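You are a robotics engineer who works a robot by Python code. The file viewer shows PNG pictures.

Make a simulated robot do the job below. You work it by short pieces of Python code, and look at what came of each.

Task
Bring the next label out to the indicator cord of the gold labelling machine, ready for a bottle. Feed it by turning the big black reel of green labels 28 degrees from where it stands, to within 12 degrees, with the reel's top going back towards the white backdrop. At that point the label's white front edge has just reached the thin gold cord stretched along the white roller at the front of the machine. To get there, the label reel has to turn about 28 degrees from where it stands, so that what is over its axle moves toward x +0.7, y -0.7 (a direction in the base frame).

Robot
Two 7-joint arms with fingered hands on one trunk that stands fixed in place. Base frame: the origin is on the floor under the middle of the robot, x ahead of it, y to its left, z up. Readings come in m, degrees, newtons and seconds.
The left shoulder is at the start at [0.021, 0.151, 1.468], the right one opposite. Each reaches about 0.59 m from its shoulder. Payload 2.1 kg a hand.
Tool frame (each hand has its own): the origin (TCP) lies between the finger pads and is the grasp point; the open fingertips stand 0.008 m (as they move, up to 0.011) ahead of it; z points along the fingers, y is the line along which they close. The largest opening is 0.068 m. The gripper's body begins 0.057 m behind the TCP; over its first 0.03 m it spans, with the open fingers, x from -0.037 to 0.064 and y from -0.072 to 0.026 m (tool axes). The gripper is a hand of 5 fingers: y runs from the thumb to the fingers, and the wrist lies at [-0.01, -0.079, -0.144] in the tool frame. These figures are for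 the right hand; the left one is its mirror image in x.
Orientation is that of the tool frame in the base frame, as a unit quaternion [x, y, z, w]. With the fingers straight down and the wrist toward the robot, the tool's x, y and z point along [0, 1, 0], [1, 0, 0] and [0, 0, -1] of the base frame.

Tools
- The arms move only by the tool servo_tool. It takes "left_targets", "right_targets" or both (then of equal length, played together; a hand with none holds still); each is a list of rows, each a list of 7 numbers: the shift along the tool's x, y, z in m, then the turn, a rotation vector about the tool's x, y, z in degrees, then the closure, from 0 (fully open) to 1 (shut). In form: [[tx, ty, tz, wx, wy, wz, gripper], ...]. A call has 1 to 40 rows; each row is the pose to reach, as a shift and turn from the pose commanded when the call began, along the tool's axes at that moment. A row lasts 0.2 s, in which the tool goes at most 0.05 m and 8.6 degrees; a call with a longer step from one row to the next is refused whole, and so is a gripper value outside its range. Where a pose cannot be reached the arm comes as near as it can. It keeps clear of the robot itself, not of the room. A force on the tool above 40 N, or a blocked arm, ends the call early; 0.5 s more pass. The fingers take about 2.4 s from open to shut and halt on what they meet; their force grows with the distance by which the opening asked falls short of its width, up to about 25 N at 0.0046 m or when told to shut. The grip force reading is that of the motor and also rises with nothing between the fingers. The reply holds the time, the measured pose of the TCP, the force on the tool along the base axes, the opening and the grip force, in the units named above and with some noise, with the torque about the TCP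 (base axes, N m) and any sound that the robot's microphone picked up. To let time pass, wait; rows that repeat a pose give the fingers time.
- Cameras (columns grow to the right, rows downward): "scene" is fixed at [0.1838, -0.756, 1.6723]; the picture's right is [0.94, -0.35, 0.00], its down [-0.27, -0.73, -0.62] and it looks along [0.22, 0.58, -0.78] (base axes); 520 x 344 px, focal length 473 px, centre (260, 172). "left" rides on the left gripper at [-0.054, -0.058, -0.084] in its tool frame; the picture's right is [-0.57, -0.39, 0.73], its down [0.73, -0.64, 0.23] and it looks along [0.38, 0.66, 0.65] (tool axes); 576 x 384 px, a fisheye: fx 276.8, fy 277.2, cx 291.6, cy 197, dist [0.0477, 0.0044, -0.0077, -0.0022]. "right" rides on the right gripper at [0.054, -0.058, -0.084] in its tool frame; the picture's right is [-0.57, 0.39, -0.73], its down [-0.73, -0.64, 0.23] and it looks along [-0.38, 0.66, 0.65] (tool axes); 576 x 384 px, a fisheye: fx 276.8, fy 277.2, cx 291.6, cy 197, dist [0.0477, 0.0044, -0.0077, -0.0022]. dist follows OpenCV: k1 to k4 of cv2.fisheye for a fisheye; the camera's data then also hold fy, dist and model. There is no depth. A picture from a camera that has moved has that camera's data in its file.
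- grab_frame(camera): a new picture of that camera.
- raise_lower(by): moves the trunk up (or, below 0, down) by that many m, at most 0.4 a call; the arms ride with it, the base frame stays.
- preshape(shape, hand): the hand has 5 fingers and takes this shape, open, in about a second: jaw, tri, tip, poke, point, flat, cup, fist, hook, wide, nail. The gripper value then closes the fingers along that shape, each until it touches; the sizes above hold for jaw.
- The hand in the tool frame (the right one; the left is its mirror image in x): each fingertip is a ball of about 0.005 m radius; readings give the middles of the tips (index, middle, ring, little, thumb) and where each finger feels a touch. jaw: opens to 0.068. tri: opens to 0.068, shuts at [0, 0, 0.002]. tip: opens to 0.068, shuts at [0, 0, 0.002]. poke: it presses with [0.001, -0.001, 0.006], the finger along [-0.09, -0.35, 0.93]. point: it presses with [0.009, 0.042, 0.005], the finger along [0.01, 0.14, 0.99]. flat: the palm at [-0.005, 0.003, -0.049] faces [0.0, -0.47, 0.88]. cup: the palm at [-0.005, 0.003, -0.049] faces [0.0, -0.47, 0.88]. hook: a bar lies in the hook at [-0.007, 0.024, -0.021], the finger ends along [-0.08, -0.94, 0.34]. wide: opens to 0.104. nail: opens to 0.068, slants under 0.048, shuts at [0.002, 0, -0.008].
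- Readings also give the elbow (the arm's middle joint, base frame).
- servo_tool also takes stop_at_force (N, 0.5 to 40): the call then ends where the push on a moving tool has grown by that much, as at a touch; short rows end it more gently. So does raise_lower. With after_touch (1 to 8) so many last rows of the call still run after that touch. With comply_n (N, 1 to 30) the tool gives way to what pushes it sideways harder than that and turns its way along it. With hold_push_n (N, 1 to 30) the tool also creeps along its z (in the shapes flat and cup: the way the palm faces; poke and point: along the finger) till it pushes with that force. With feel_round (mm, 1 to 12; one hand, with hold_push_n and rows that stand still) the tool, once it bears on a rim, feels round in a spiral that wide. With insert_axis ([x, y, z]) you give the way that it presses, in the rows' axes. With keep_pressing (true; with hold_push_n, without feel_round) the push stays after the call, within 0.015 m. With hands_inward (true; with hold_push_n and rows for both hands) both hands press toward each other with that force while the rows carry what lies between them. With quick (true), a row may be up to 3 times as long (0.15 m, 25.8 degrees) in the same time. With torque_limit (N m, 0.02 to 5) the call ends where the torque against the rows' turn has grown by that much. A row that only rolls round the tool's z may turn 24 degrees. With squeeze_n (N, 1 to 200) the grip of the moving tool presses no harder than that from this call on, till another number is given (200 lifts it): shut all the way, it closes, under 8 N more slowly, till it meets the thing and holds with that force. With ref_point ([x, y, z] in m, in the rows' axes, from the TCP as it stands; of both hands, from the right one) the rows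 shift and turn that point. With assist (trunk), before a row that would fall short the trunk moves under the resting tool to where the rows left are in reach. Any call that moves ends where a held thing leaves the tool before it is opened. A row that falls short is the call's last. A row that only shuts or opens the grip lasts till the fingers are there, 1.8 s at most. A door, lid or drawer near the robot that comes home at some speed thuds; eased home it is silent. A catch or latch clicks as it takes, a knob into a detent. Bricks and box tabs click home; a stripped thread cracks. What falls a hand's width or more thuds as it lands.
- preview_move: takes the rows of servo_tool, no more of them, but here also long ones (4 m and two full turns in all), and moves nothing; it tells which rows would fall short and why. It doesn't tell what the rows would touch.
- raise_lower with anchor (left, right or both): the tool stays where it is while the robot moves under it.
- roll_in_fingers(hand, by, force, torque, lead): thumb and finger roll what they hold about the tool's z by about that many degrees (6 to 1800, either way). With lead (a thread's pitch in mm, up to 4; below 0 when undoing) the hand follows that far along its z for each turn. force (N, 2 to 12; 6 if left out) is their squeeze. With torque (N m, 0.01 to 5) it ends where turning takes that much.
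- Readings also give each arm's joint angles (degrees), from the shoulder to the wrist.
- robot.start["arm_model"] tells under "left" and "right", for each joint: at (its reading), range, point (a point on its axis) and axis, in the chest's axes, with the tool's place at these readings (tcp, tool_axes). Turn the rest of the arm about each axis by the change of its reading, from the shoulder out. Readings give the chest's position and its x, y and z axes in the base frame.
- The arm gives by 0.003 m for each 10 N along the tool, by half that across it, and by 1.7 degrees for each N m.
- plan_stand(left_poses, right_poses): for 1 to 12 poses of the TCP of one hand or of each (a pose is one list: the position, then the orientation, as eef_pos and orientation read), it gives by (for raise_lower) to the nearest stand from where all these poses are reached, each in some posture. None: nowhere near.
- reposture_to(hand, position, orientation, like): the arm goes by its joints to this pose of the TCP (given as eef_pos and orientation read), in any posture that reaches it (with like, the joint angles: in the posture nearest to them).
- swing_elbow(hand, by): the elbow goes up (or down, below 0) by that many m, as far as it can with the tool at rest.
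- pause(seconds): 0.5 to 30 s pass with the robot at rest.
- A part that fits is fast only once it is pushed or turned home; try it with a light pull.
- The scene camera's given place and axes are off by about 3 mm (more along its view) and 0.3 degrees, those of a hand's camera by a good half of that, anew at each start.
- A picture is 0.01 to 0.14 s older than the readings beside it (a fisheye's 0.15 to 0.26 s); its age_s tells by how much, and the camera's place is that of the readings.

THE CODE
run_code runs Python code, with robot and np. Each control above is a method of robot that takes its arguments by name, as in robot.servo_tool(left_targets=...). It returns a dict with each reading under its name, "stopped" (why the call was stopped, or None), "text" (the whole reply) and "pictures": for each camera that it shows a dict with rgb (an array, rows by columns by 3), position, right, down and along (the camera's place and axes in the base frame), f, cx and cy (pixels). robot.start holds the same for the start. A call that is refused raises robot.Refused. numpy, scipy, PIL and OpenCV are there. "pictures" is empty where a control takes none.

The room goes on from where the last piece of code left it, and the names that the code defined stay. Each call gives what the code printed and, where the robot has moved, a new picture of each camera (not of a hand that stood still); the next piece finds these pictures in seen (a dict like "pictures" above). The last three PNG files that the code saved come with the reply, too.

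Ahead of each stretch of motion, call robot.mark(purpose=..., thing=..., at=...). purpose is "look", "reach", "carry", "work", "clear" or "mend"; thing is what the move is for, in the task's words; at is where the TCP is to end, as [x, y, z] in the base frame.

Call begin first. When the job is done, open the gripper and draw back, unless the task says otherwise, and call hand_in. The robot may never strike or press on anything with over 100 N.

Request:
begin()

```text
The code runs in /workdir/runs/start0.
t: 0.0
left_eef_pos: [0.2055, -0.0314, 1.122]
left_orientation: [0.707, 0.707, 0.001, -0.001]
left_contact_force: [0.7, 0.0, 0.1]
left_ft_torque: [-0.01, -0.03, -0.02]
left_grip_width: 0.0676
left_gripper_force: 0.1
left_shape: jaw
left_fingertips: [[-0.0035, 0.0379, 0.0023], [0.007, 0.0394, 0.002], [0.0184, 0.0387, -0.0008], [0.0285, 0.0368, -0.013], [0.0, -0.0387, 0.0009]]
left_joint angles: [2.6, 9.4, -64.6, 109.4, -27.2, -85.7, 63.8]
left_elbow: [0.0422, 0.1643, 1.2514]
right_eef_pos: [0.176, -0.2684, 1.1702]
right_orientation: [0.706, 0.708, 0.0, 0.0]
right_contact_force: [0.3, 1.0, -0.4]
right_ft_torque: [0.01, -0.01, -0.02]
right_grip_width: 0.068
right_gripper_force: 0.1
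right_shape: jaw
right_fingertips: [[0.0035, 0.0379, 0.0017], [-0.0069, 0.0388, 0.0016], [-0.0176, 0.0386, -0.0003], [-0.0284, 0.037, -0.0117], [0.0001, -0.0393, 0.0007]]
right_joint angles: [-57.4, 41.4, 25.6, 133.6, 32.9, -44.8, 18.1]
right_elbow: [-0.0982, -0.3039, 1.3651]
trunk travel left (down, up): [-0.707, 0.197]
chest position: [0.0033, -0.003, 1.4679]
chest axes: [[1.0, 0.0002, -0.0049], [-0.0002, 1.0, 0.0017], [0.0049, -0.0017, 1.0]]
at 0 s; pictures: scene, right, left
```

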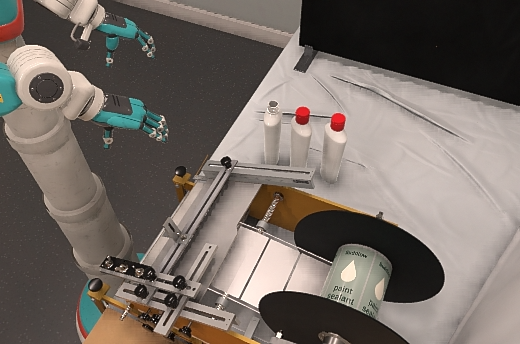

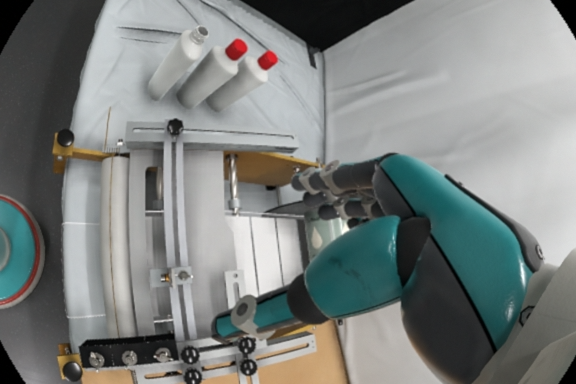

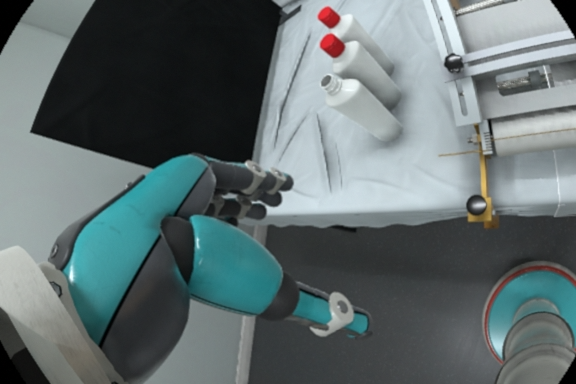

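```python
from PIL import Image
import cv2
P=robot.start['pictures']
for k,v in P.items():
    print(k,{a:b for a,b in v.items() if a!='rgb'})
    im=Image.fromarray(v['rgb']); im.resize((im.width*3,im.height*3),Image.LANCZOS).save(f'{k}0.png')
print(robot.start.keys())
print(robot.start['arm_model'])
```

```text
scene {'position': array([ 0.1838, -0.756 ,  1.6723]), 'right': array([ 0.937 , -0.3494,  0.    ]), 'down': array([-0.2741, -0.735 , -0.6202]), 'along': array([ 0.2167,  0.5811, -0.7845]), 'f': 472.6, 'cx': 260.0, 'cy': 172.0, 'age_s': 0.066}
right {'position': array([ 0.1179, -0.2141,  1.2551]), 'right': array([ 0.3896, -0.5657,  0.7268]), 'down': array([-0.6385, -0.7346, -0.2296]), 'along': array([ 0.6637, -0.3746, -0.6474]), 'f': 276.8, 'cx': 291.6, 'cy': 197.0, 'fy': 277.2, 'dist': array([ 0.0477,  0.0044, -0.0077, -0.0022]), 'model': 'fisheye', 'age_s': 0.195}
left {'position': array([ 0.1478, -0.0863,  1.2058]), 'right': array([-0.3894, -0.5656, -0.727 ]), 'down': array([-0.6402,  0.7336, -0.2278]), 'along': array([ 0.6622,  0.3768, -0.6478]), 'f': 276.8, 'cx': 291.6, 'cy': 197.0, 'fy': 277.2, 'dist': array([ 0.0477,  0.0044, -0.0077, -0.0022]), 'model': 'fisheye', 'age_s': 0.248}
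dict_keys(['stopped', 'text', 't', 'left_eef_pos', 'left_orientation', 'left_contact_force', 'left_ft_torque', 'left_grip_width', 'left_gripper_force', 'left_shape', 'left_fingertips', 'left_joint angles', 'left_elbow', 'right_eef_pos', 'right_orientation', 'right_contact_force', 'right_ft_torque', 'right_grip_width', 'right_gripper_force', 'right_shape', 'right_fingertips', 'right_joint angles', 'right_elbow', 'trunk travel left (down, up)', 'chest position', 'chest axes', 'pictures', 'arm_model'])
{'left': {'at': [2.59, 9.39, -64.56, 109.44, -27.18, -85.72, 63.79], 'range': [[-66.0, 170.0], [-23.0, 147.0], [-147.0, 147.0], [2.0, 144.0], [-164.0, 164.0], [-115.0, 115.0], [-172.0, 172.0]], 'point': [[0.0187, 0.0942, 0.0001], [0.0187, 0.1533, 0.0], [0.0217, 0.1639, -0.0646], [0.0397, 0.166, -0.2185], [0.07, 0.1047, -0.2297], [0.1243, -0.0179, -0.201], [0.1576, -0.018, -0.2447]], 'axis': [[0.0, -1.0, 0.0017], [0.9989, 0.0001, 0.046], [-0.0454, -0.1615, 0.9858], [-0.8988, -0.424, -0.1109], [-0.396, 0.8941, -0.2094], [-0.7138, -0.4431, -0.5423], [-0.6056, 0.0017, 0.7957]], 'slides': [False, False, False, False, False, False, False], 'tcp': [0.2042, -0.0281, -0.3444], 'tool_axes': [[-0.0002, 1.0, -0.0023], [1.0, 0.0002, 0.0048], [0.0048, -0.0023, -1.0]]}, 'right': {'at': [-57.4, 41.4, 25.6, 133.6, 32.87, -44.83, 18.15], 'range': [[-66.0, 170.0], [-23.0, 147.0], [-147.0, 147.0], [2.0, 144.0], [-164.0, 164.0], [-115.0, 115.0], [-172.0, 172.0]], 'point': [[0.0187, -0.0892, 0.0004], [0.0187, -0.1484, 0.0005], [-0.0227, -0.1917, -0.026], [-0.1008, -0.3012, -0.103], [-0.0376, -0.3048, -0.1313], [0.0943, -0.2745, -0.1532], [0.1276, -0.2745, -0.1969]], 'axis': [[0.0, -1.0, 0.0017], [-0.5395, 0.0014, 0.842], [-0.6316, -0.662, -0.4035], [0.2691, -0.6753, 0.6867], [0.9621, 0.2211, -0.1596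], [0.2499, -0.9491, 0.1918], [0.6054, -0.0014, -0.7959]], 'slides': [False, False, False, False, False, False, False], 'tcp': [0.1741, -0.2649, -0.2967], 'tool_axes': [[-0.0021, 1.0, -0.0034], [1.0, 0.0021, 0.0045], [0.0045, -0.0034, -1.0]]}}
at 0 s; pictures: scene0.png, right0.png, left0.png
```

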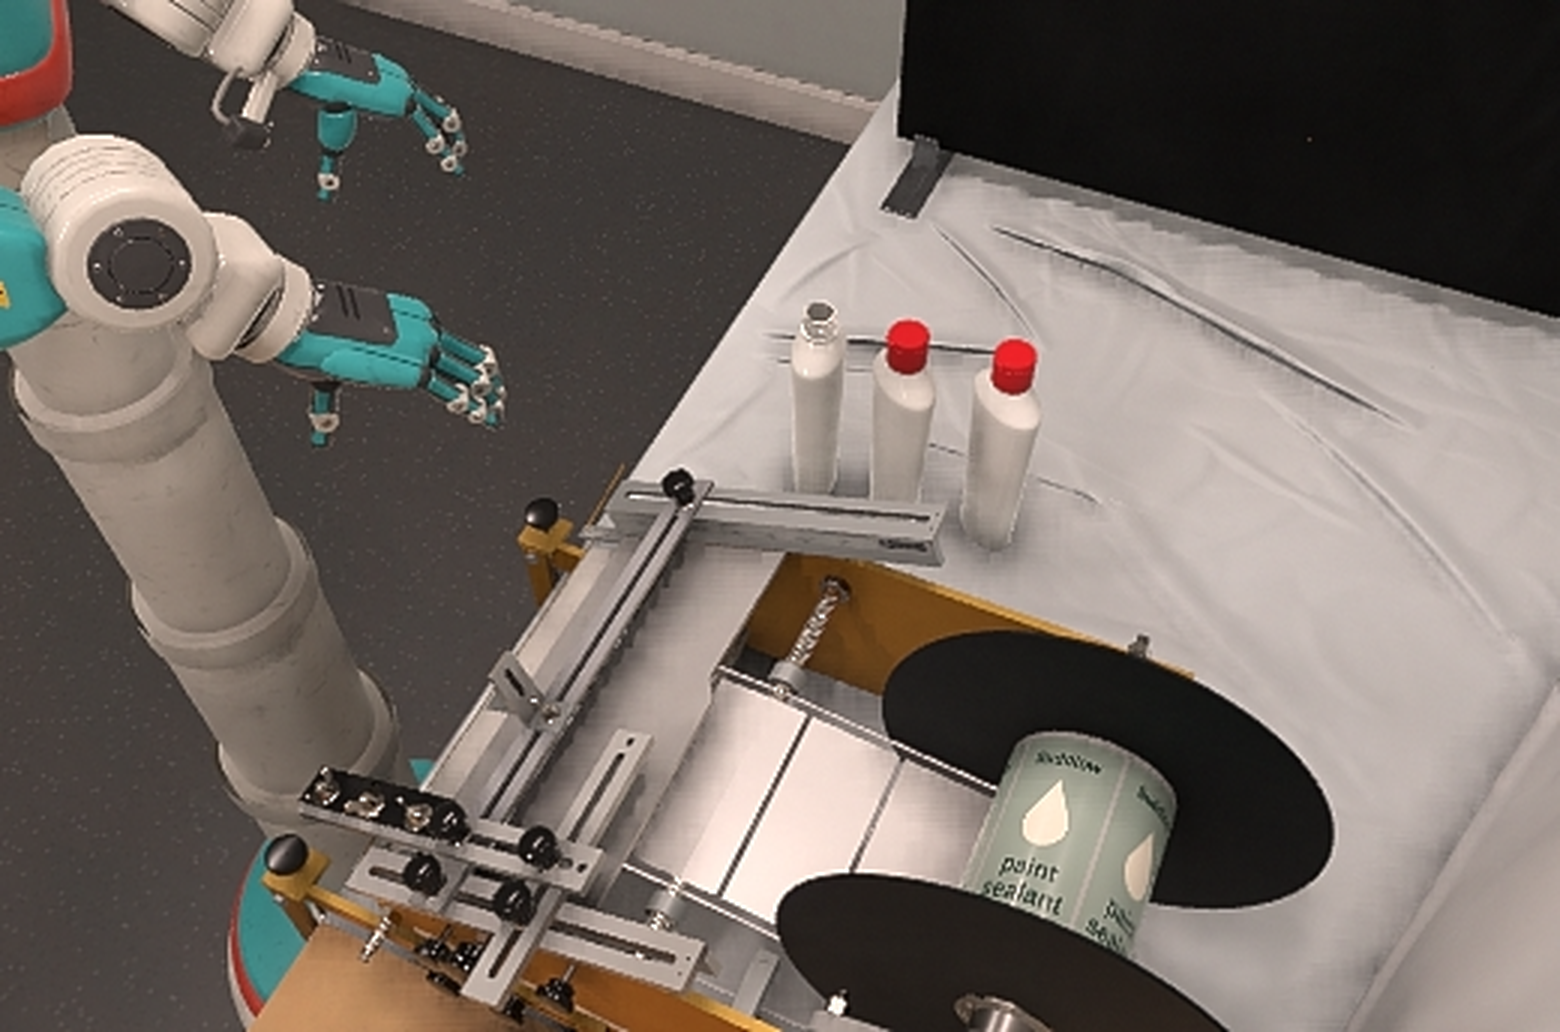

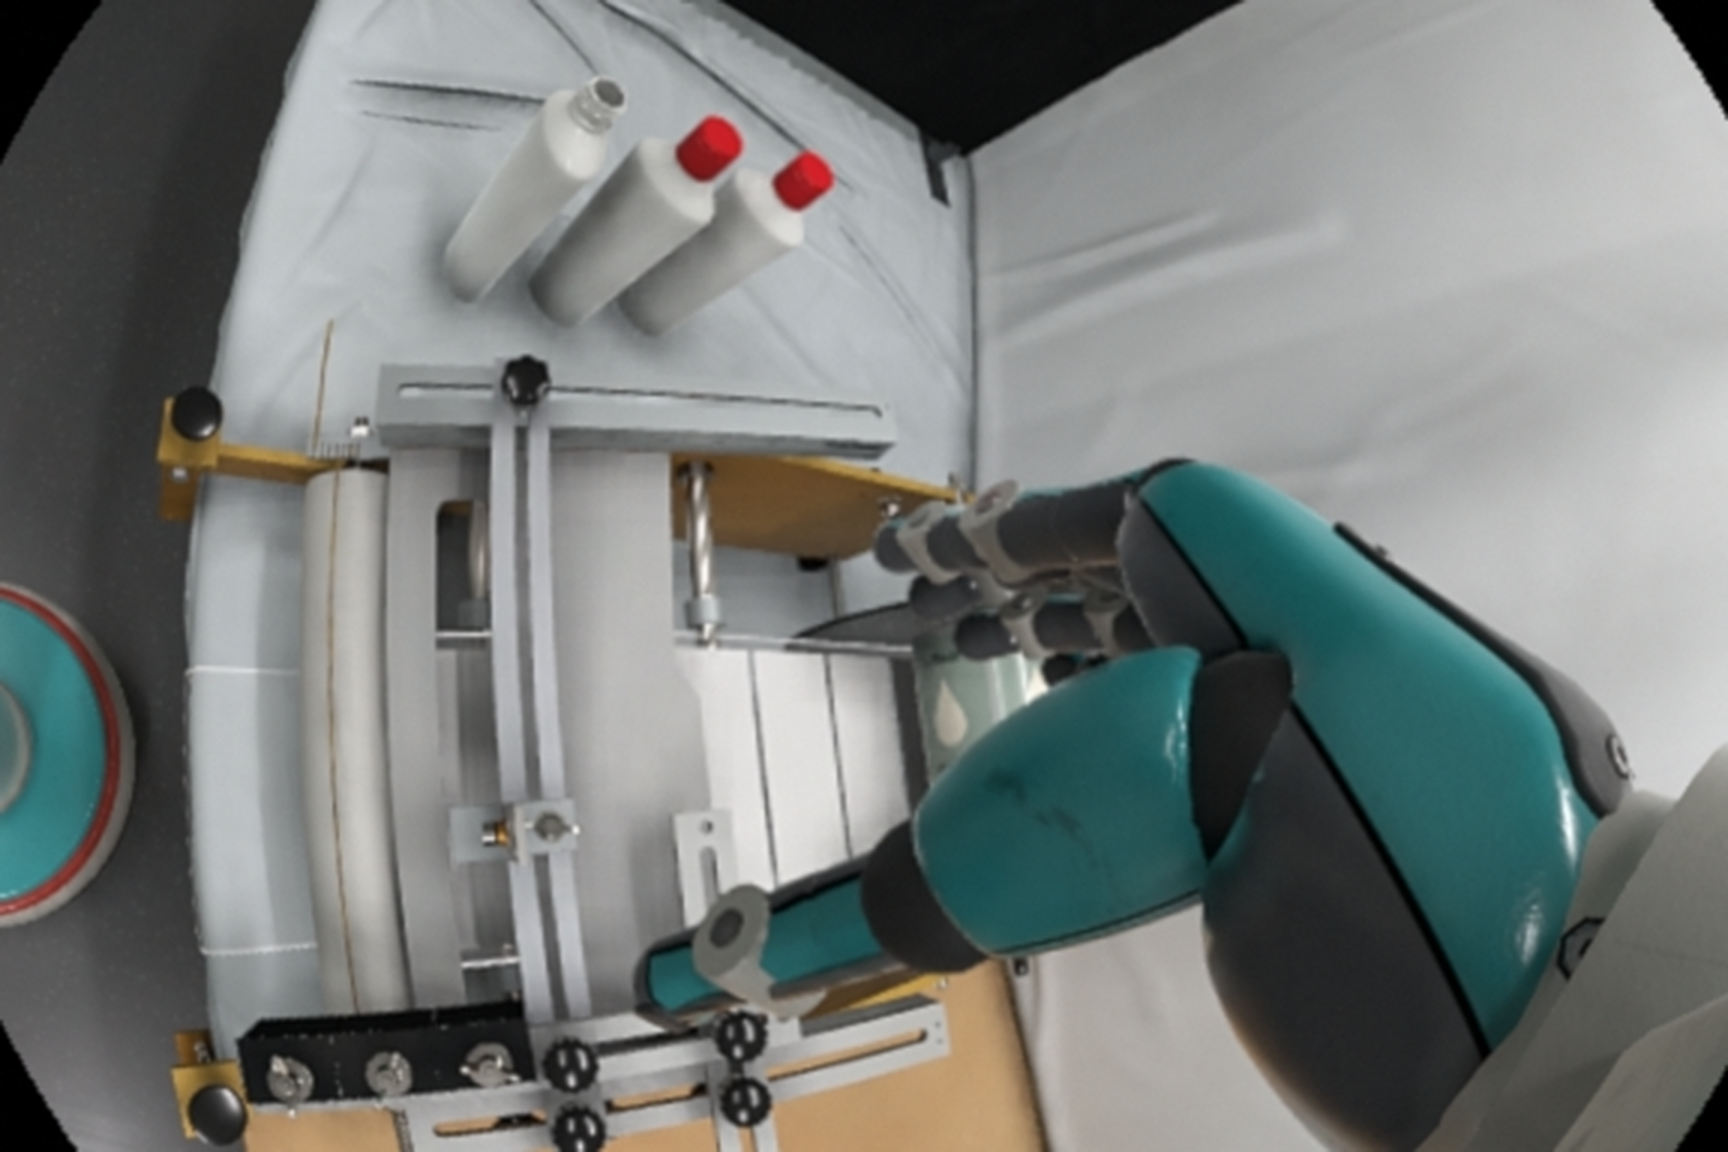

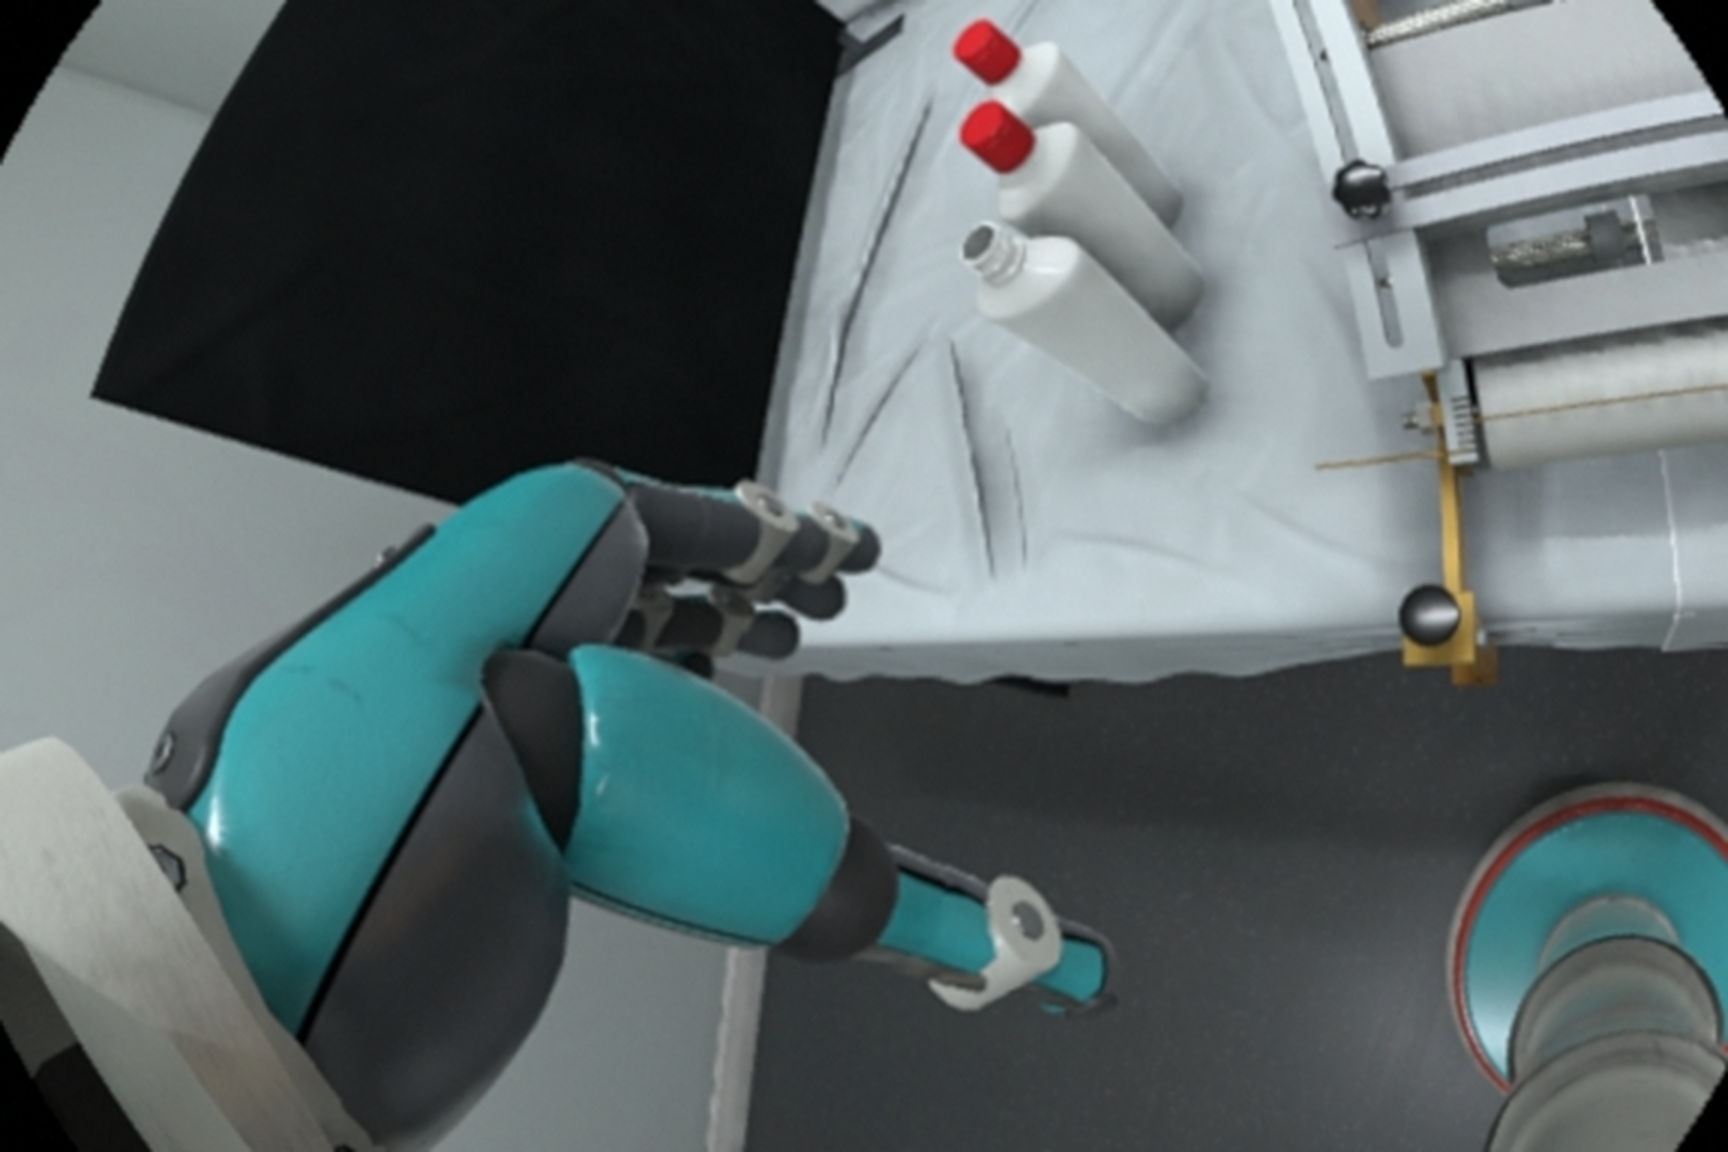

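```python
from scipy.spatial.transform import Rotation as Rot
from scipy.optimize import least_squares
def ray(c,u,v):
    if c.get('model')=='fisheye':
        K=np.array([[c['f'],0,c['cx']],[0,c['fy'],c['cy']],[0,0,1.]])
        xd=(u-c['cx'])/c['f']; yd=(v-c['cy'])/c['fy']; td=np.hypot(xd,yd); k=c['dist']; t=td
        for i in range(20):
            fv=t*(1+k[0]*t**2+k[1]*t**4+k[2]*t**6+k[3]*t**8)-td
            df=1+3*k[0]*t**2+5*k[1]*t**4+7*k[2]*t**6+9*k[3]*t**8
            t-=fv/df
        s=np.sin(t)/max(td,1e-9); d=np.array([xd*s,yd*s,np.cos(t)])
    else:
        d=np.array([(u-c['cx'])/c['f'],(v-c['cy'])/c['f'],1.])
    w=d[0]*c['right']+d[1]*c['down']+d[2]*c['along']
    return np.array(c['position']),w/np.linalg.norm(w)
def proj(c,p):
    p=np.atleast_2d(p)-c['position']
    x=p@c['right'];y=p@c['down'];z=p@c['along']
    if c.get('model')=='fisheye':
        r=np.hypot(x,y); t=np.arctan2(r,z);k=c['dist']
        td=t*(1+k[0]*t**2+k[1]*t**4+k[2]*t**6+k[3]*t**8)
        return np.c_[c['cx']+c['f']*td*x/r,c['cy']+c['fy']*td*y/r]
    return np.c_[c['cx']+c['f']*x/z,c['cy']+c['f']*y/z]
def tri(*obs):
    A=np.zeros((3,3));b=np.zeros(3);R=[]
    for c,u,v in obs:
        o,d=ray(c,u,v);M=np.eye(3)-np.outer(d,d);A+=M;b+=M@o;R.append((o,M))
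    p=np.linalg.solve(A,b)
    return p.round(4),[round(float(np.linalg.norm(M@(p-o))),4) for o,M in R]
S,Rc,Lc=P['scene'],P['right'],P['left']
def t3(*o): return tri(*[(c,(u+.5)/3-.5,(v+.5)/3-.5) for c,u,v in o])
print('knob',t3((S,679,485),(Rc,526,378),(Lc,1360,187)))
print('ball',t3((S,541,513),(Rc,196,412),(Lc,1428,614)))
print('ball2',t3((S,286,856),(Rc,216,1114)))
print('open bottle',t3((S,819,313),(Rc,607,94),(Lc,980,241)))
print('cap2',t3((S,908,333),(Rc,718,137),(Lc,985,128)))
print('cap3',t3((S,1016,352),(Rc,812,173),(Lc,975,42)))
print('knobA',t3((S,539,843),(Rc,742,1033)))
print('knobB',t3((S,513,900),(Rc,746,1099)))
def crop(c,x0,y0,x1,y1,s,name,gain=1):
    a=c['rgb'][y0:y1,x0:x1].astype(float)
    if gain!=1: a=255*(a/255)**(1/gain)
    im=Image.fromarray(a.astype(np.uint8)).resize(((x1-x0)*s,(y1-y0)*s),Image.BICUBIC); im.save(name)
crop(S,240,190,460,344,7,'c1.png',1.8)
crop(Rc,230,140,400,350,6,'c2.png',1.4)
```

```text
knob (array([ 0.3245, -0.1887,  0.9705]), [0.0009, 0.0011, 0.0014])
ball (array([ 0.2442, -0.0949,  0.8671]), [0.0004, 0.0009, 0.0006])
ball2 (array([ 0.0337, -0.303 ,  0.8707]), [0.0011, 0.0011])
open bottle (array([ 0.4576, -0.0928,  0.9871]), [0.004, 0.0011, 0.0037])
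cap2 (array([ 0.5038, -0.139 ,  0.9924]), [0.0054, 0.0007, 0.0051])
cap3 (array([ 0.5641, -0.1812,  0.9917]), [0.0062, 0.0018, 0.0048])
knobA (array([ 0.1801, -0.4127,  0.998 ]), [0.0009, 0.0009])
knobB (array([ 0.1604, -0.4349,  0.9912]), [0.0013, 0.0013])
at 0 s; pictures: c1.png, c2.png
```

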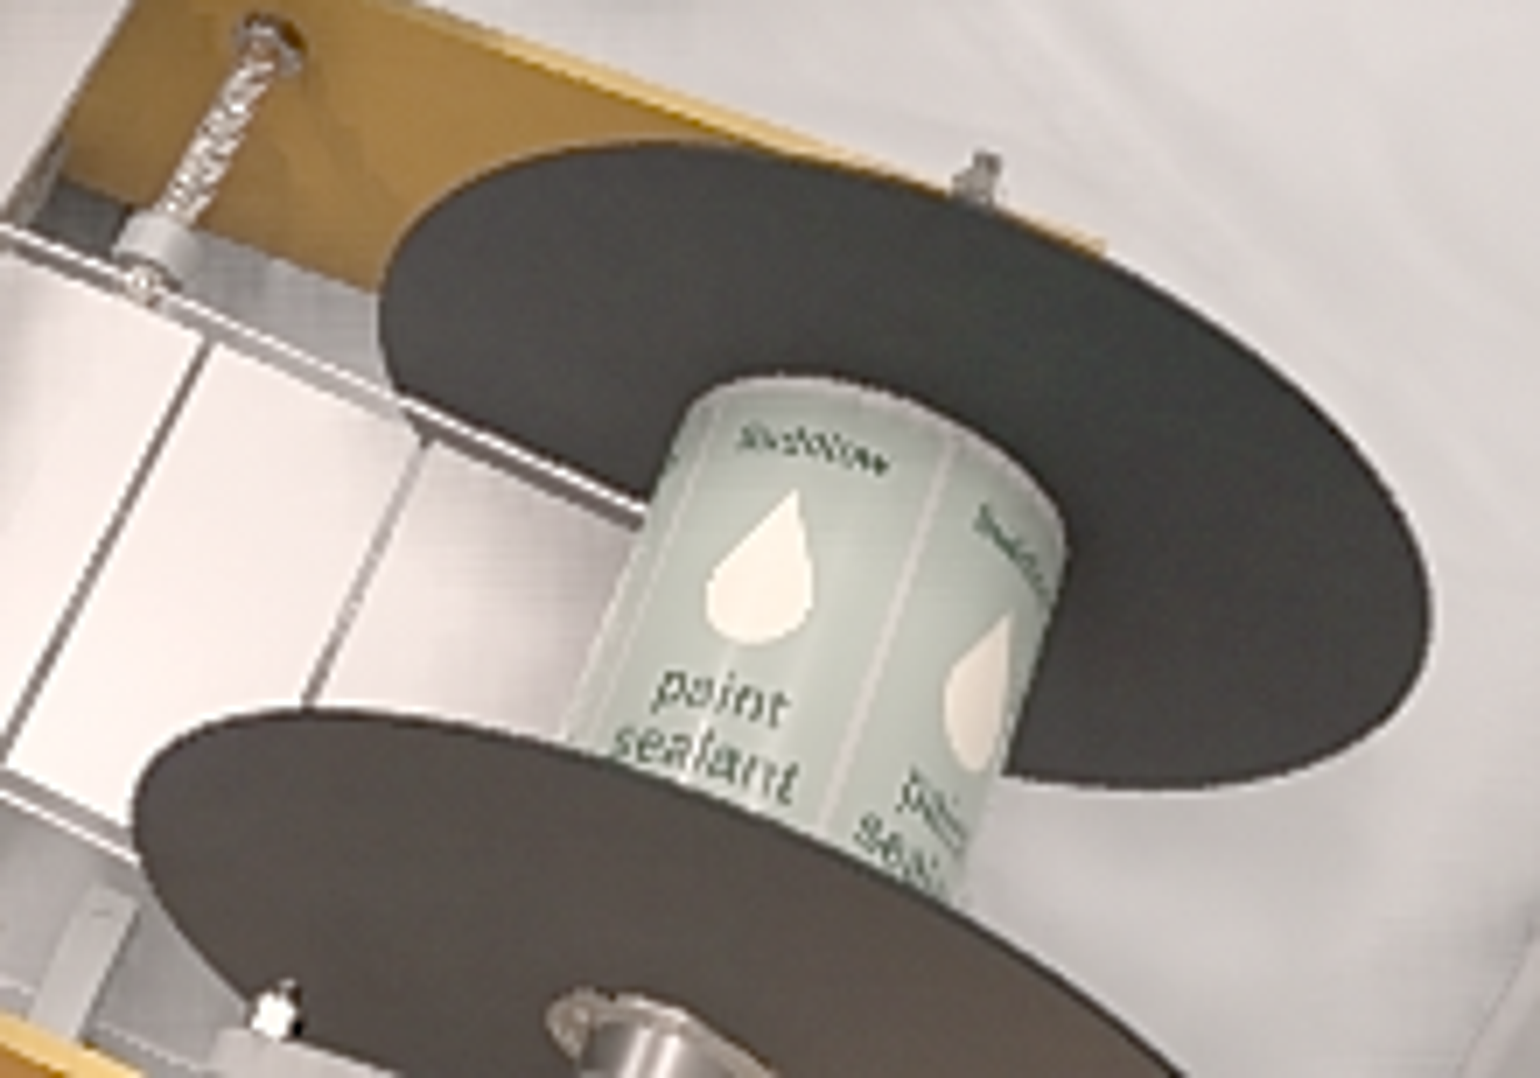

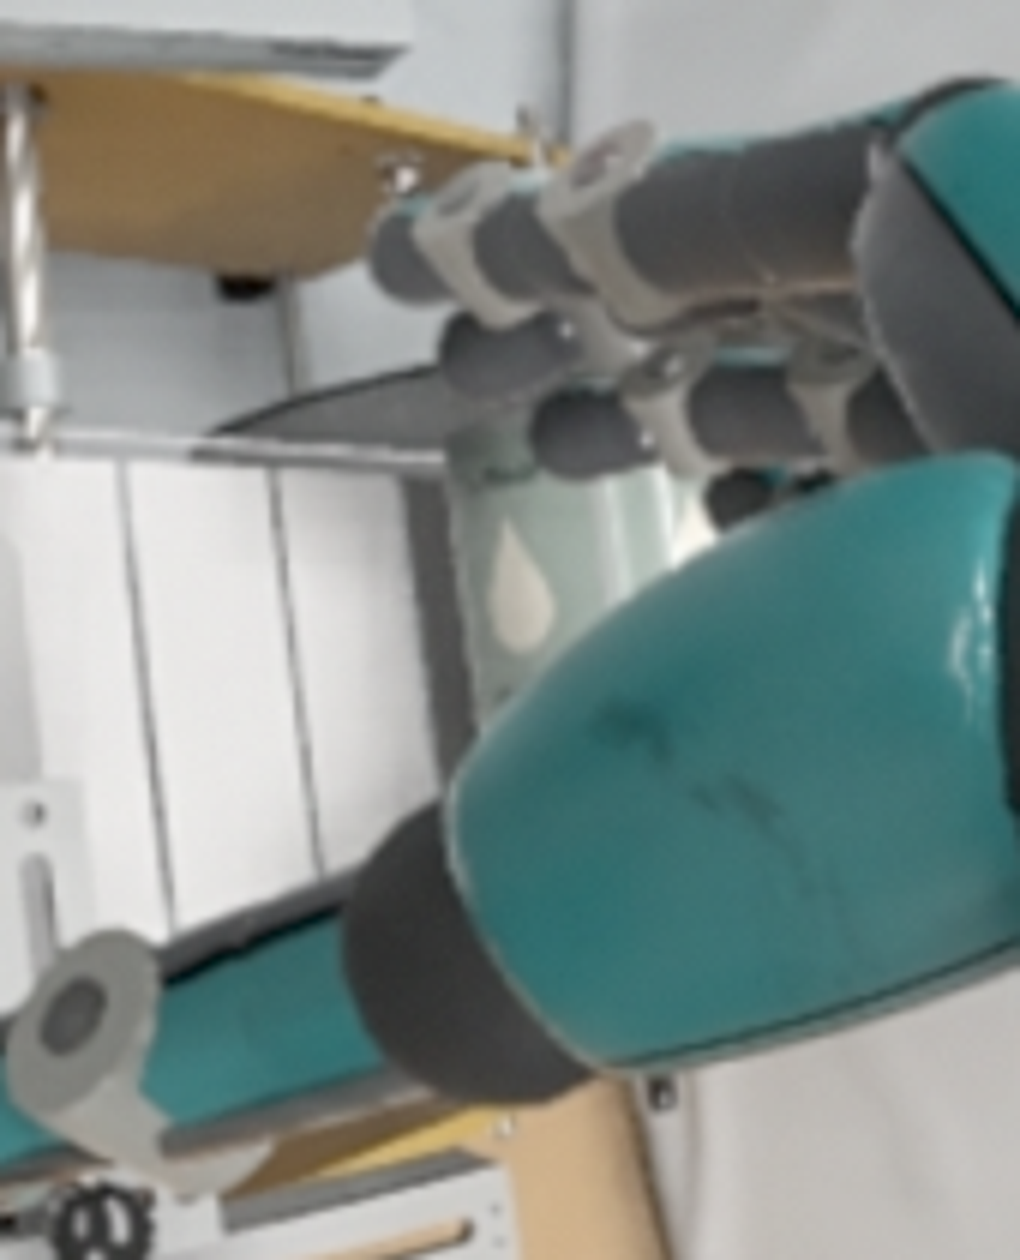

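```python
def avg(cam,n=6):
    fr=[robot.grab_frame(camera=cam)['pictures'][cam] for i in range(n)]
    c=dict(fr[-1]); c['rgb']=np.mean([f['rgb'].astype(float) for f in fr],0).round().astype(np.uint8); return c
S0=avg('scene');R0=avg('right',4)
from scipy.ndimage import map_coordinates
def c1(u,v): return ((u+.5)/7-.5+240,(v+.5)/7-.5+190)
def c2(u,v): return ((u+.5)/6-.5+230,(v+.5)/6-.5+140)
print('rodend',tri((S,*c1(140,283)),(Rc,*c2(33,428))))
print('rodwall',tri((S,*c1(268,45)),(Rc,*c2(18,95))))
print('gap1',tri((S,*c1(210,345)),(Rc,*c2(123,462))))
print('gap2',tri((S,*c1(427,440)),(Rc,*c2(272,470))))
print('drop tip',tri((S,*c1(797,488)),(Rc,*c2(507,518))))
print('drop tip?',tri((S,*c1(797,488)),(Rc,*c2(700,490))))
print('pin',tri((S,*c1(988,155)),(Rc,*c2(523,108))))
far=[(395,385),(379,320),(395,250),(450,196),(550,155),(680,140),(800,155),(950,197),(1100,262),(1250,365),(1350,460),(1410,545),(1433,620),(1410,705),(1340,757),(1250,783),(1150,790),(1030,780)]
near=[(240,995),(170,915),(133,830),(150,770),(220,725),(330,708),(450,718),(580,750),(700,792),(850,858),(980,930),(1100,1015),(1170,1068)]
roll=[(690,410),(730,385),(790,375),(860,382),(930,408),(1000,452),(1050,505),(1069,550)]
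def planept(c,uv,p0,n):
    o,d=ray(c,*uv); return o+d*((p0-o)@n)/(d@n)
def model(x,a_far):
    yaw,b,z,R,w,r=x
    A=np.array([np.cos(yaw),np.sin(yaw),0]);B=np.array([np.sin(yaw),-np.cos(yaw),0])
    C=a_far*A+b*B+[0,0,z]
    return A,B,C,R,w,r
def res(x,a_far):
    A,B,C,R,w,r=model(x,a_far);out=[]
    th=np.linspace(0,2*np.pi,3000)
    for pts,cc,rr in((far,C,R),(near,C-w*A,R),(roll,C,r)):
        uv=proj(S,cc+rr*(np.outer(np.sin(th),B)+np.outer(np.cos(th),[0,0,1])))
        cont=uv.astype(np.float32).reshape(-1,1,2)
        for p in pts: out.append(cv2.pointPolygonTest(cont,tuple(map(float,c1(*p))),True))
    return np.array(out)
for a in (0.0,0.02,0.04):
    s=least_squares(res,[.78,.66,.9,.14,.15,.05],args=(a,),diff_step=1e-3)
    print(a,np.degrees(s.x[0]),s.x.round(4),model(s.x,a)[2].round(4),np.std(s.fun))
```

```text
rodend (array([ 0.3403, -0.3326,  0.9295]), [0.0008, 0.0008])
rodwall (array([ 0.4011, -0.2731,  0.9311]), [0.0012, 0.0012])
gap1 (array([ 0.3512, -0.3568,  0.9319]), [0.0003, 0.0003])
gap2 (array([ 0.3939, -0.3985,  0.925 ]), [0.0003, 0.0003])
drop tip (array([ 0.4515, -0.4626,  0.9492]), [0.0154, 0.0154])
drop tip? (array([ 0.444 , -0.4773,  1.0065]), [0.0, 0.0])
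pin (array([ 0.5529, -0.3892,  0.9557]), [0.0019, 0.0019])
0.0 44.771728383848604 [0.7814 0.667  0.9799 0.1231 0.142  0.045 ] [ 0.4698 -0.4735  0.9799] 0.48482934010105794
0.02 44.771467800244956 [0.7814 0.6671 0.9454 0.1293 0.149  0.0472] [ 0.484  -0.4595  0.9454] 0.48482711857423677
0.04 44.77084243520349 [0.7814 0.6671 0.911  0.1354 0.1561 0.0495] [ 0.4982 -0.4454  0.911 ] 0.4848278095756403
at 0 s; pictures: none, as the robot has not moved
```

```python
s=least_squares(res,[.7814,.667,.96,.126,.146,.046],args=(0.01,),diff_step=1e-3); X0=s.x
A,B,C,R,w,r=model(X0,0.01);print(A,B,C,R,w,r)
Z=np.array([0,0,1.])
def circ(cc,rr,n=200):
    th=np.linspace(0,2*np.pi,n); return cc+rr*(np.outer(np.sin(th),B)+np.outer(np.cos(th),Z))
def overlay(c,curves,name,box=None,s=3,gain=1.3):
    x0,y0,x1,y1=box or (0,0,c['rgb'].shape[1],c['rgb'].shape[0])
    a=(255*(c['rgb'][y0:y1,x0:x1]/255.)**(1/gain)).astype(np.uint8)
    im=cv2.resize(a,None,fx=s,fy=s,interpolation=cv2.INTER_CUBIC)
    for pts,col in curves:
        uv=(proj(c,pts)-[x0,y0]+.5)*s-.5
        for p in uv: cv2.circle(im,tuple(int(round(q)) for q in p),1,col,-1)
    Image.fromarray(im).save(name)
cur=[]
for k,col in((0.975,(255,0,0)),(1,(0,255,0)),(1.025,(0,0,255))):
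    o=S['position']
    cur+=[(o+k*(circ(C,R)-o),col),(o+k*(circ(C-w*A,R)-o),col),(o+k*(circ(C,r,80)-o),col)]
overlay(R0,cur,'o1.png',(230,140,400,350),6)
overlay(S0,cur[3:6],'o2.png',(240,190,460,344),6)
```

```text
[0.70992043 0.70428189 0.        ] [ 0.70428189 -0.70992043  0.        ] [ 0.4768926  -0.46651177  0.96266735] 0.12620203404771432 0.145482302091845 0.04609947400860858
at 0 s; pictures: o1.png, o2.png
```

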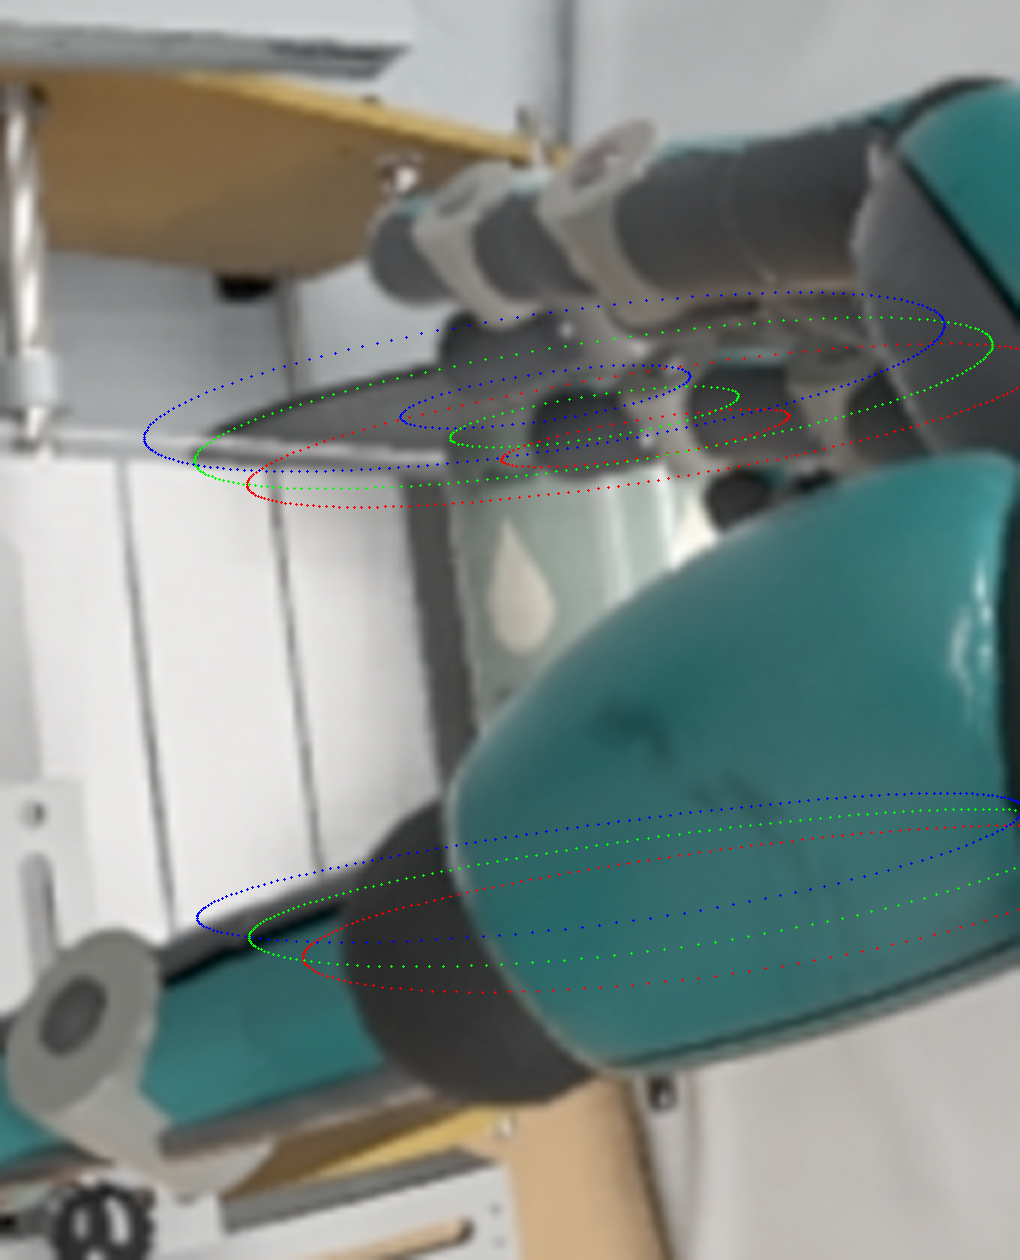

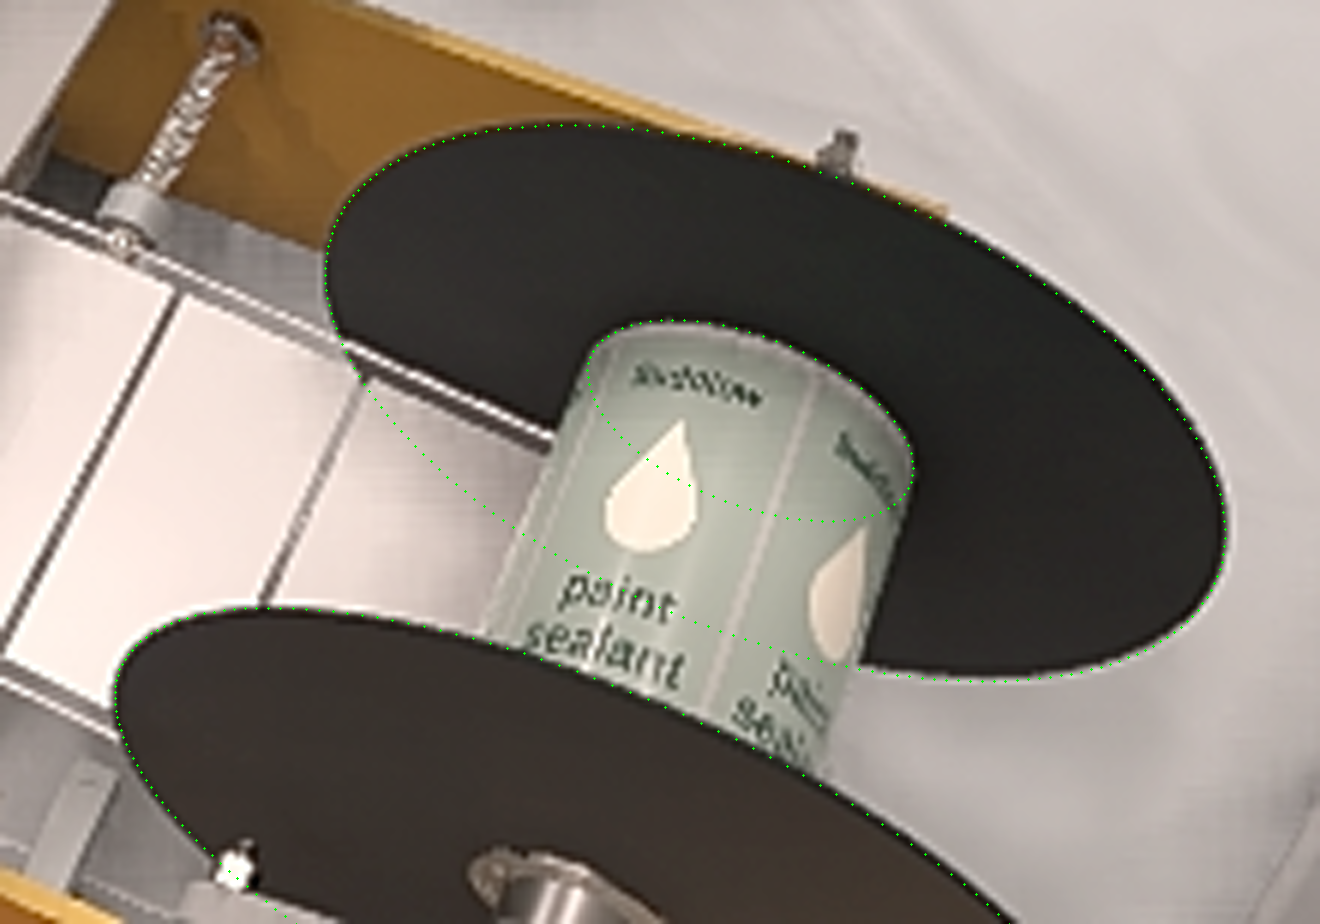

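```python
AM=robot.start['arm_model']['right']
q0=np.array(AM['at']);rng=np.array(AM['range']);pts=np.array(AM['point']);axs=np.array(AM['axis']);axs/=np.linalg.norm(axs,axis=1)[:,None]
chp=np.array(robot.start['chest position']);chR=np.array(robot.start['chest axes']).T
def fk(q,dz=0):
    Rm=np.eye(3);t=np.zeros(3);js=[]
    for i in range(7):
        js.append(Rm@pts[i]+t)
        Ri=Rot.from_rotvec(axs[i]*np.radians(q[i]-q0[i])).as_matrix()
        t=t+Rm@(pts[i]-Ri@pts[i]);Rm=Rm@Ri
    p=Rm@np.array(AM['tcp'])+t;T=Rm@np.array(AM['tool_axes']).T
    o=chp+[0,0,dz]
    return chR@p+o,chR@T,np.array(js)@chR.T+o
print(fk(q0)[:2])
mid=rng.mean(1);half=(rng[:,1]-rng[:,0])/2
def ik(p,T,dz,qi):
    def f(q):
        pp,TT,_=fk(q,dz)
        return np.r_[(pp-p)*100,Rot.from_matrix(TT@T.T).as_rotvec()*20,0.1*((q-mid)/half)**3,0.02*(q-qi)/half]
    s=least_squares(f,np.clip(qi,rng[:,0]+1,rng[:,1]-1),bounds=(rng[:,0],rng[:,1]),max_nfev=60)
    return s.x,np.linalg.norm(s.fun[:6])
def gpose(fl,sg,th,ph,rad=0.112):
    cc=C+0.001*A if fl=='far' else C-(w)*A
    th=np.radians(th);ph=np.radians(ph)
    p=cc+rad*(np.sin(th)*B+np.cos(th)*Z)
    z=-(np.sin(ph)*B+np.cos(ph)*Z);y=sg*A
    return p,np.c_[np.cross(y,z),y,z]
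for fl,sg in(('far',1),('near',1),('near',-1)):
  for dz in(-0.12,-0.18):
    for th,ph in((-55,-55),(-50,-70),(-40,-40),(-40,-60),(-50,-90)):
        qa,ea=ik(*gpose(fl,sg,th,ph),dz,q0);qb,eb=ik(*gpose(fl,sg,th+28,ph+28),dz,qa)
        print(fl,sg,dz,th,ph,qa.round(0),round(ea,2),qb.round(0),round(eb,2),fk(qa,dz)[2][3].round(2))
```

```text
(array([ 0.17599915, -0.26736079,  1.16989658]), array([[-2.31666000e-03,  1.00002163e+00, -3.99320000e-04],
       [ 1.00000536e+00,  2.29235000e-03, -1.69910000e-03],
       [-1.68971000e-03, -3.96430000e-04, -1.00002783e+00]]))
far 1 -0.12 -55 -55 [ 31.  48. -42.  41. -23.  13.  16.] 0.0 [ 62.  45. -75.  14. -43.  41.  65.] 3.42 [ 0.12 -0.3   1.22]
far 1 -0.12 -50 -70 [ 25.  38. -17.  36. -13.  19. -24.] 0.0 [ 57.  44. -62.  14. -42.  33.  48.] 2.11 [ 0.12 -0.28  1.2 ]
far 1 -0.12 -40 -40 [  51.   41.  -31.   14.  109.  -37. -130.] 0.51 [ 63.  45. -50.  14. 104. -51. -99.] 7.73 [ 0.17 -0.28  1.25]
far 1 -0.12 -40 -60 [ 34.  46. -36.  35. -27.  16.  11.] 0.0 [ 63.  45. -76.  14. -40.  37.  61.] 4.68 [ 0.13 -0.3   1.22]
far 1 -0.12 -50 -90 [ 31.  27.  10.  14. -21.  44. -57.] 1.26 [ 47.  38. -19.  14. -49.  28.   9.] 0.87 [ 0.14 -0.26  1.2 ]
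far 1 -0.18 -55 -55 [ 42.  66. -67.  65.   9.   0.   6.] 0.0 [  78.   47. -119.   14.  -10.   47.   67.] 1.98 [ 0.1  -0.34  1.21]
far 1 -0.18 -50 -70 [ 16.  54. -23.  65.  -2.   1. -17.] 0.0 [  75.   46. -120.   14.    4.   38.   49.] 0.4 [ 0.08 -0.32  1.16]
far 1 -0.18 -40 -40 [-66. 130.  -0.  68.  81.  22.  -4.] 3.1 [-66. 133.  -0.  50.  30.  38.  64.] 8.6 [ 0.16 -0.32  1.32]
far 1 -0.18 -40 -60 [ 43.  65. -63.  61.  -6.   2.  16.] 0.0 [  76.   47. -101.   14.  -26.   42.   66.] 3.28 [ 0.11 -0.34  1.21]
far 1 -0.18 -50 -90 [ 14.  34.   2.  53.  -7.  21. -50.] 0.0 [ 49.  58. -58.  45. -33.  12.  35.] 0.0 [ 0.09 -0.28  1.12]
near 1 -0.12 -55 -55 [ 26.  54. -38.  14.  -9.  46.   2.] 0.52 [ 51.  61. -74.  14. -26.  51.  49.] 4.57 [ 0.1  -0.32  1.23]
near 1 -0.12 -50 -70 [ 20.  49. -12.  14. -15.  48. -19.] 0.79 [ 43.  60. -52.  14. -31.  46.  33.] 3.37 [ 0.1  -0.31  1.22]
near 1 -0.12 -40 -40 [-66. 106.  -0.  64.  59.  29.  -4.] 5.89 [-66. 114.  -0.  49.  24.  40.  50.] 10.7 [ 0.09 -0.36  1.35]
near 1 -0.12 -40 -60 [ 27.  54. -22.  14. -24.  45.   1.] 0.86 [ 54.  61. -78.  14. -22.  47.  45.] 5.75 [ 0.1  -0.32  1.24]
near 1 -0.12 -50 -90 [ 16.  41.  17.  14. -24.  56. -43.] 2.57 [ 32.  54. -13.  14. -38.  43.   5.] 2.27 [ 0.09 -0.3   1.2 ]
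near 1 -0.18 -55 -55 [ -1.  73. -21.  52.  -6.  29.  13.] 0.0 [ 60.  64. -61.  14. -50.  60.  57.] 3.22 [ 0.04 -0.36  1.21]
near 1 -0.18 -50 -70 [ -8.  60.   2.  52. -12.  29.  -6.] 0.0 [ 53.  63. -47.  14. -47.  53.  42.] 1.78 [ 0.03 -0.34  1.18]
near 1 -0.18 -40 -40 [  45.   63.  -33.   14.  124.  -57. -138.] 0.12 [  69.   64.  -68.   14.  124.  -64. -109.] 7.64 [ 0.12 -0.34  1.22]
near 1 -0.18 -40 -60 [  5.  70. -18.  47. -14.  31.  14.] 0.0 [ 60.  63. -52.  14. -57.  56.  55.] 4.44 [ 0.05 -0.35  1.21]
near 1 -0.18 -50 -90 [  4.  49.   6.  34.  -5.  47. -39.] 0.0 [ 41.  61. -33.  14. -30.  48.  13.] 0.16 [ 0.06 -0.32  1.15]
near -1 -0.12 -55 -55 [ 31.  18.  46.  40. -79. -42. 152.] 0.0 [ 57.  33.  49.  14. -72. -55. 119.] 2.36 [ 0.14 -0.23  1.18]
near -1 -0.12 -50 -70 [36. 21. 53. 21. 59. 39. 16.] 0.0 [ 57.  30.  75.  14.  70.  42. -43.] 1.45 [ 0.15 -0.25  1.2 ]
near -1 -0.12 -40 -40 [ 46.  27.  43.  23. -69. -50. 133.] 0.0 [ 61.  36.  42.  14. -61. -62. 105.] 6.42 [ 0.17 -0.27  1.23]
near -1 -0.12 -40 -60 [ 34.  22.  39.  33. -81. -42. 161.] 0.0 [ 57.  34.  43.  14. -68. -50. 123.] 3.7 [ 0.15 -0.25  1.2 ]
near -1 -0.12 -50 -90 [33. 22. 53. 14. 35. 49. 50.] 2.42 [49. 28. 69. 14. 52. 35. -5.] 0.97 [ 0.14 -0.25  1.19]
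near -1 -0.18 -55 -55 [ 30.  11.  49.  66. -63. -49. 124.] 0.0 [ 66.  35.  43.  14. -69. -63. 113.] 0.8 [ 0.14 -0.21  1.11]
near -1 -0.18 -50 -70 [ 27.  11.  48.  62. -79. -39. 151.] 0.0 [ 56.  27.  50.  32. -73. -54. 118.] 0.0 [ 0.13 -0.21  1.11]
near -1 -0.18 -40 -40 [ 45.  18.  51.  54. -63. -59. 107.] 0.0 [ 70.  37.  43.  14. -67. -69. 100.] 5.25 [ 0.17 -0.24  1.16]
near -1 -0.18 -40 -60 [ 34.  13.  51.  62. -69. -44. 128.] 0.0 [ 67.  35.  44.  14. -72. -57. 117.] 2.16 [ 0.15 -0.22  1.12]
near -1 -0.18 -50 -90 [27. 17. 42. 41. 63. 44. 28.] 0.0 [ 50.  16.  67.  46.  83.  33. -44.] 0.0 [ 0.13 -0.23  1.11]
at 0 s; pictures: none, as the robot has not moved
```

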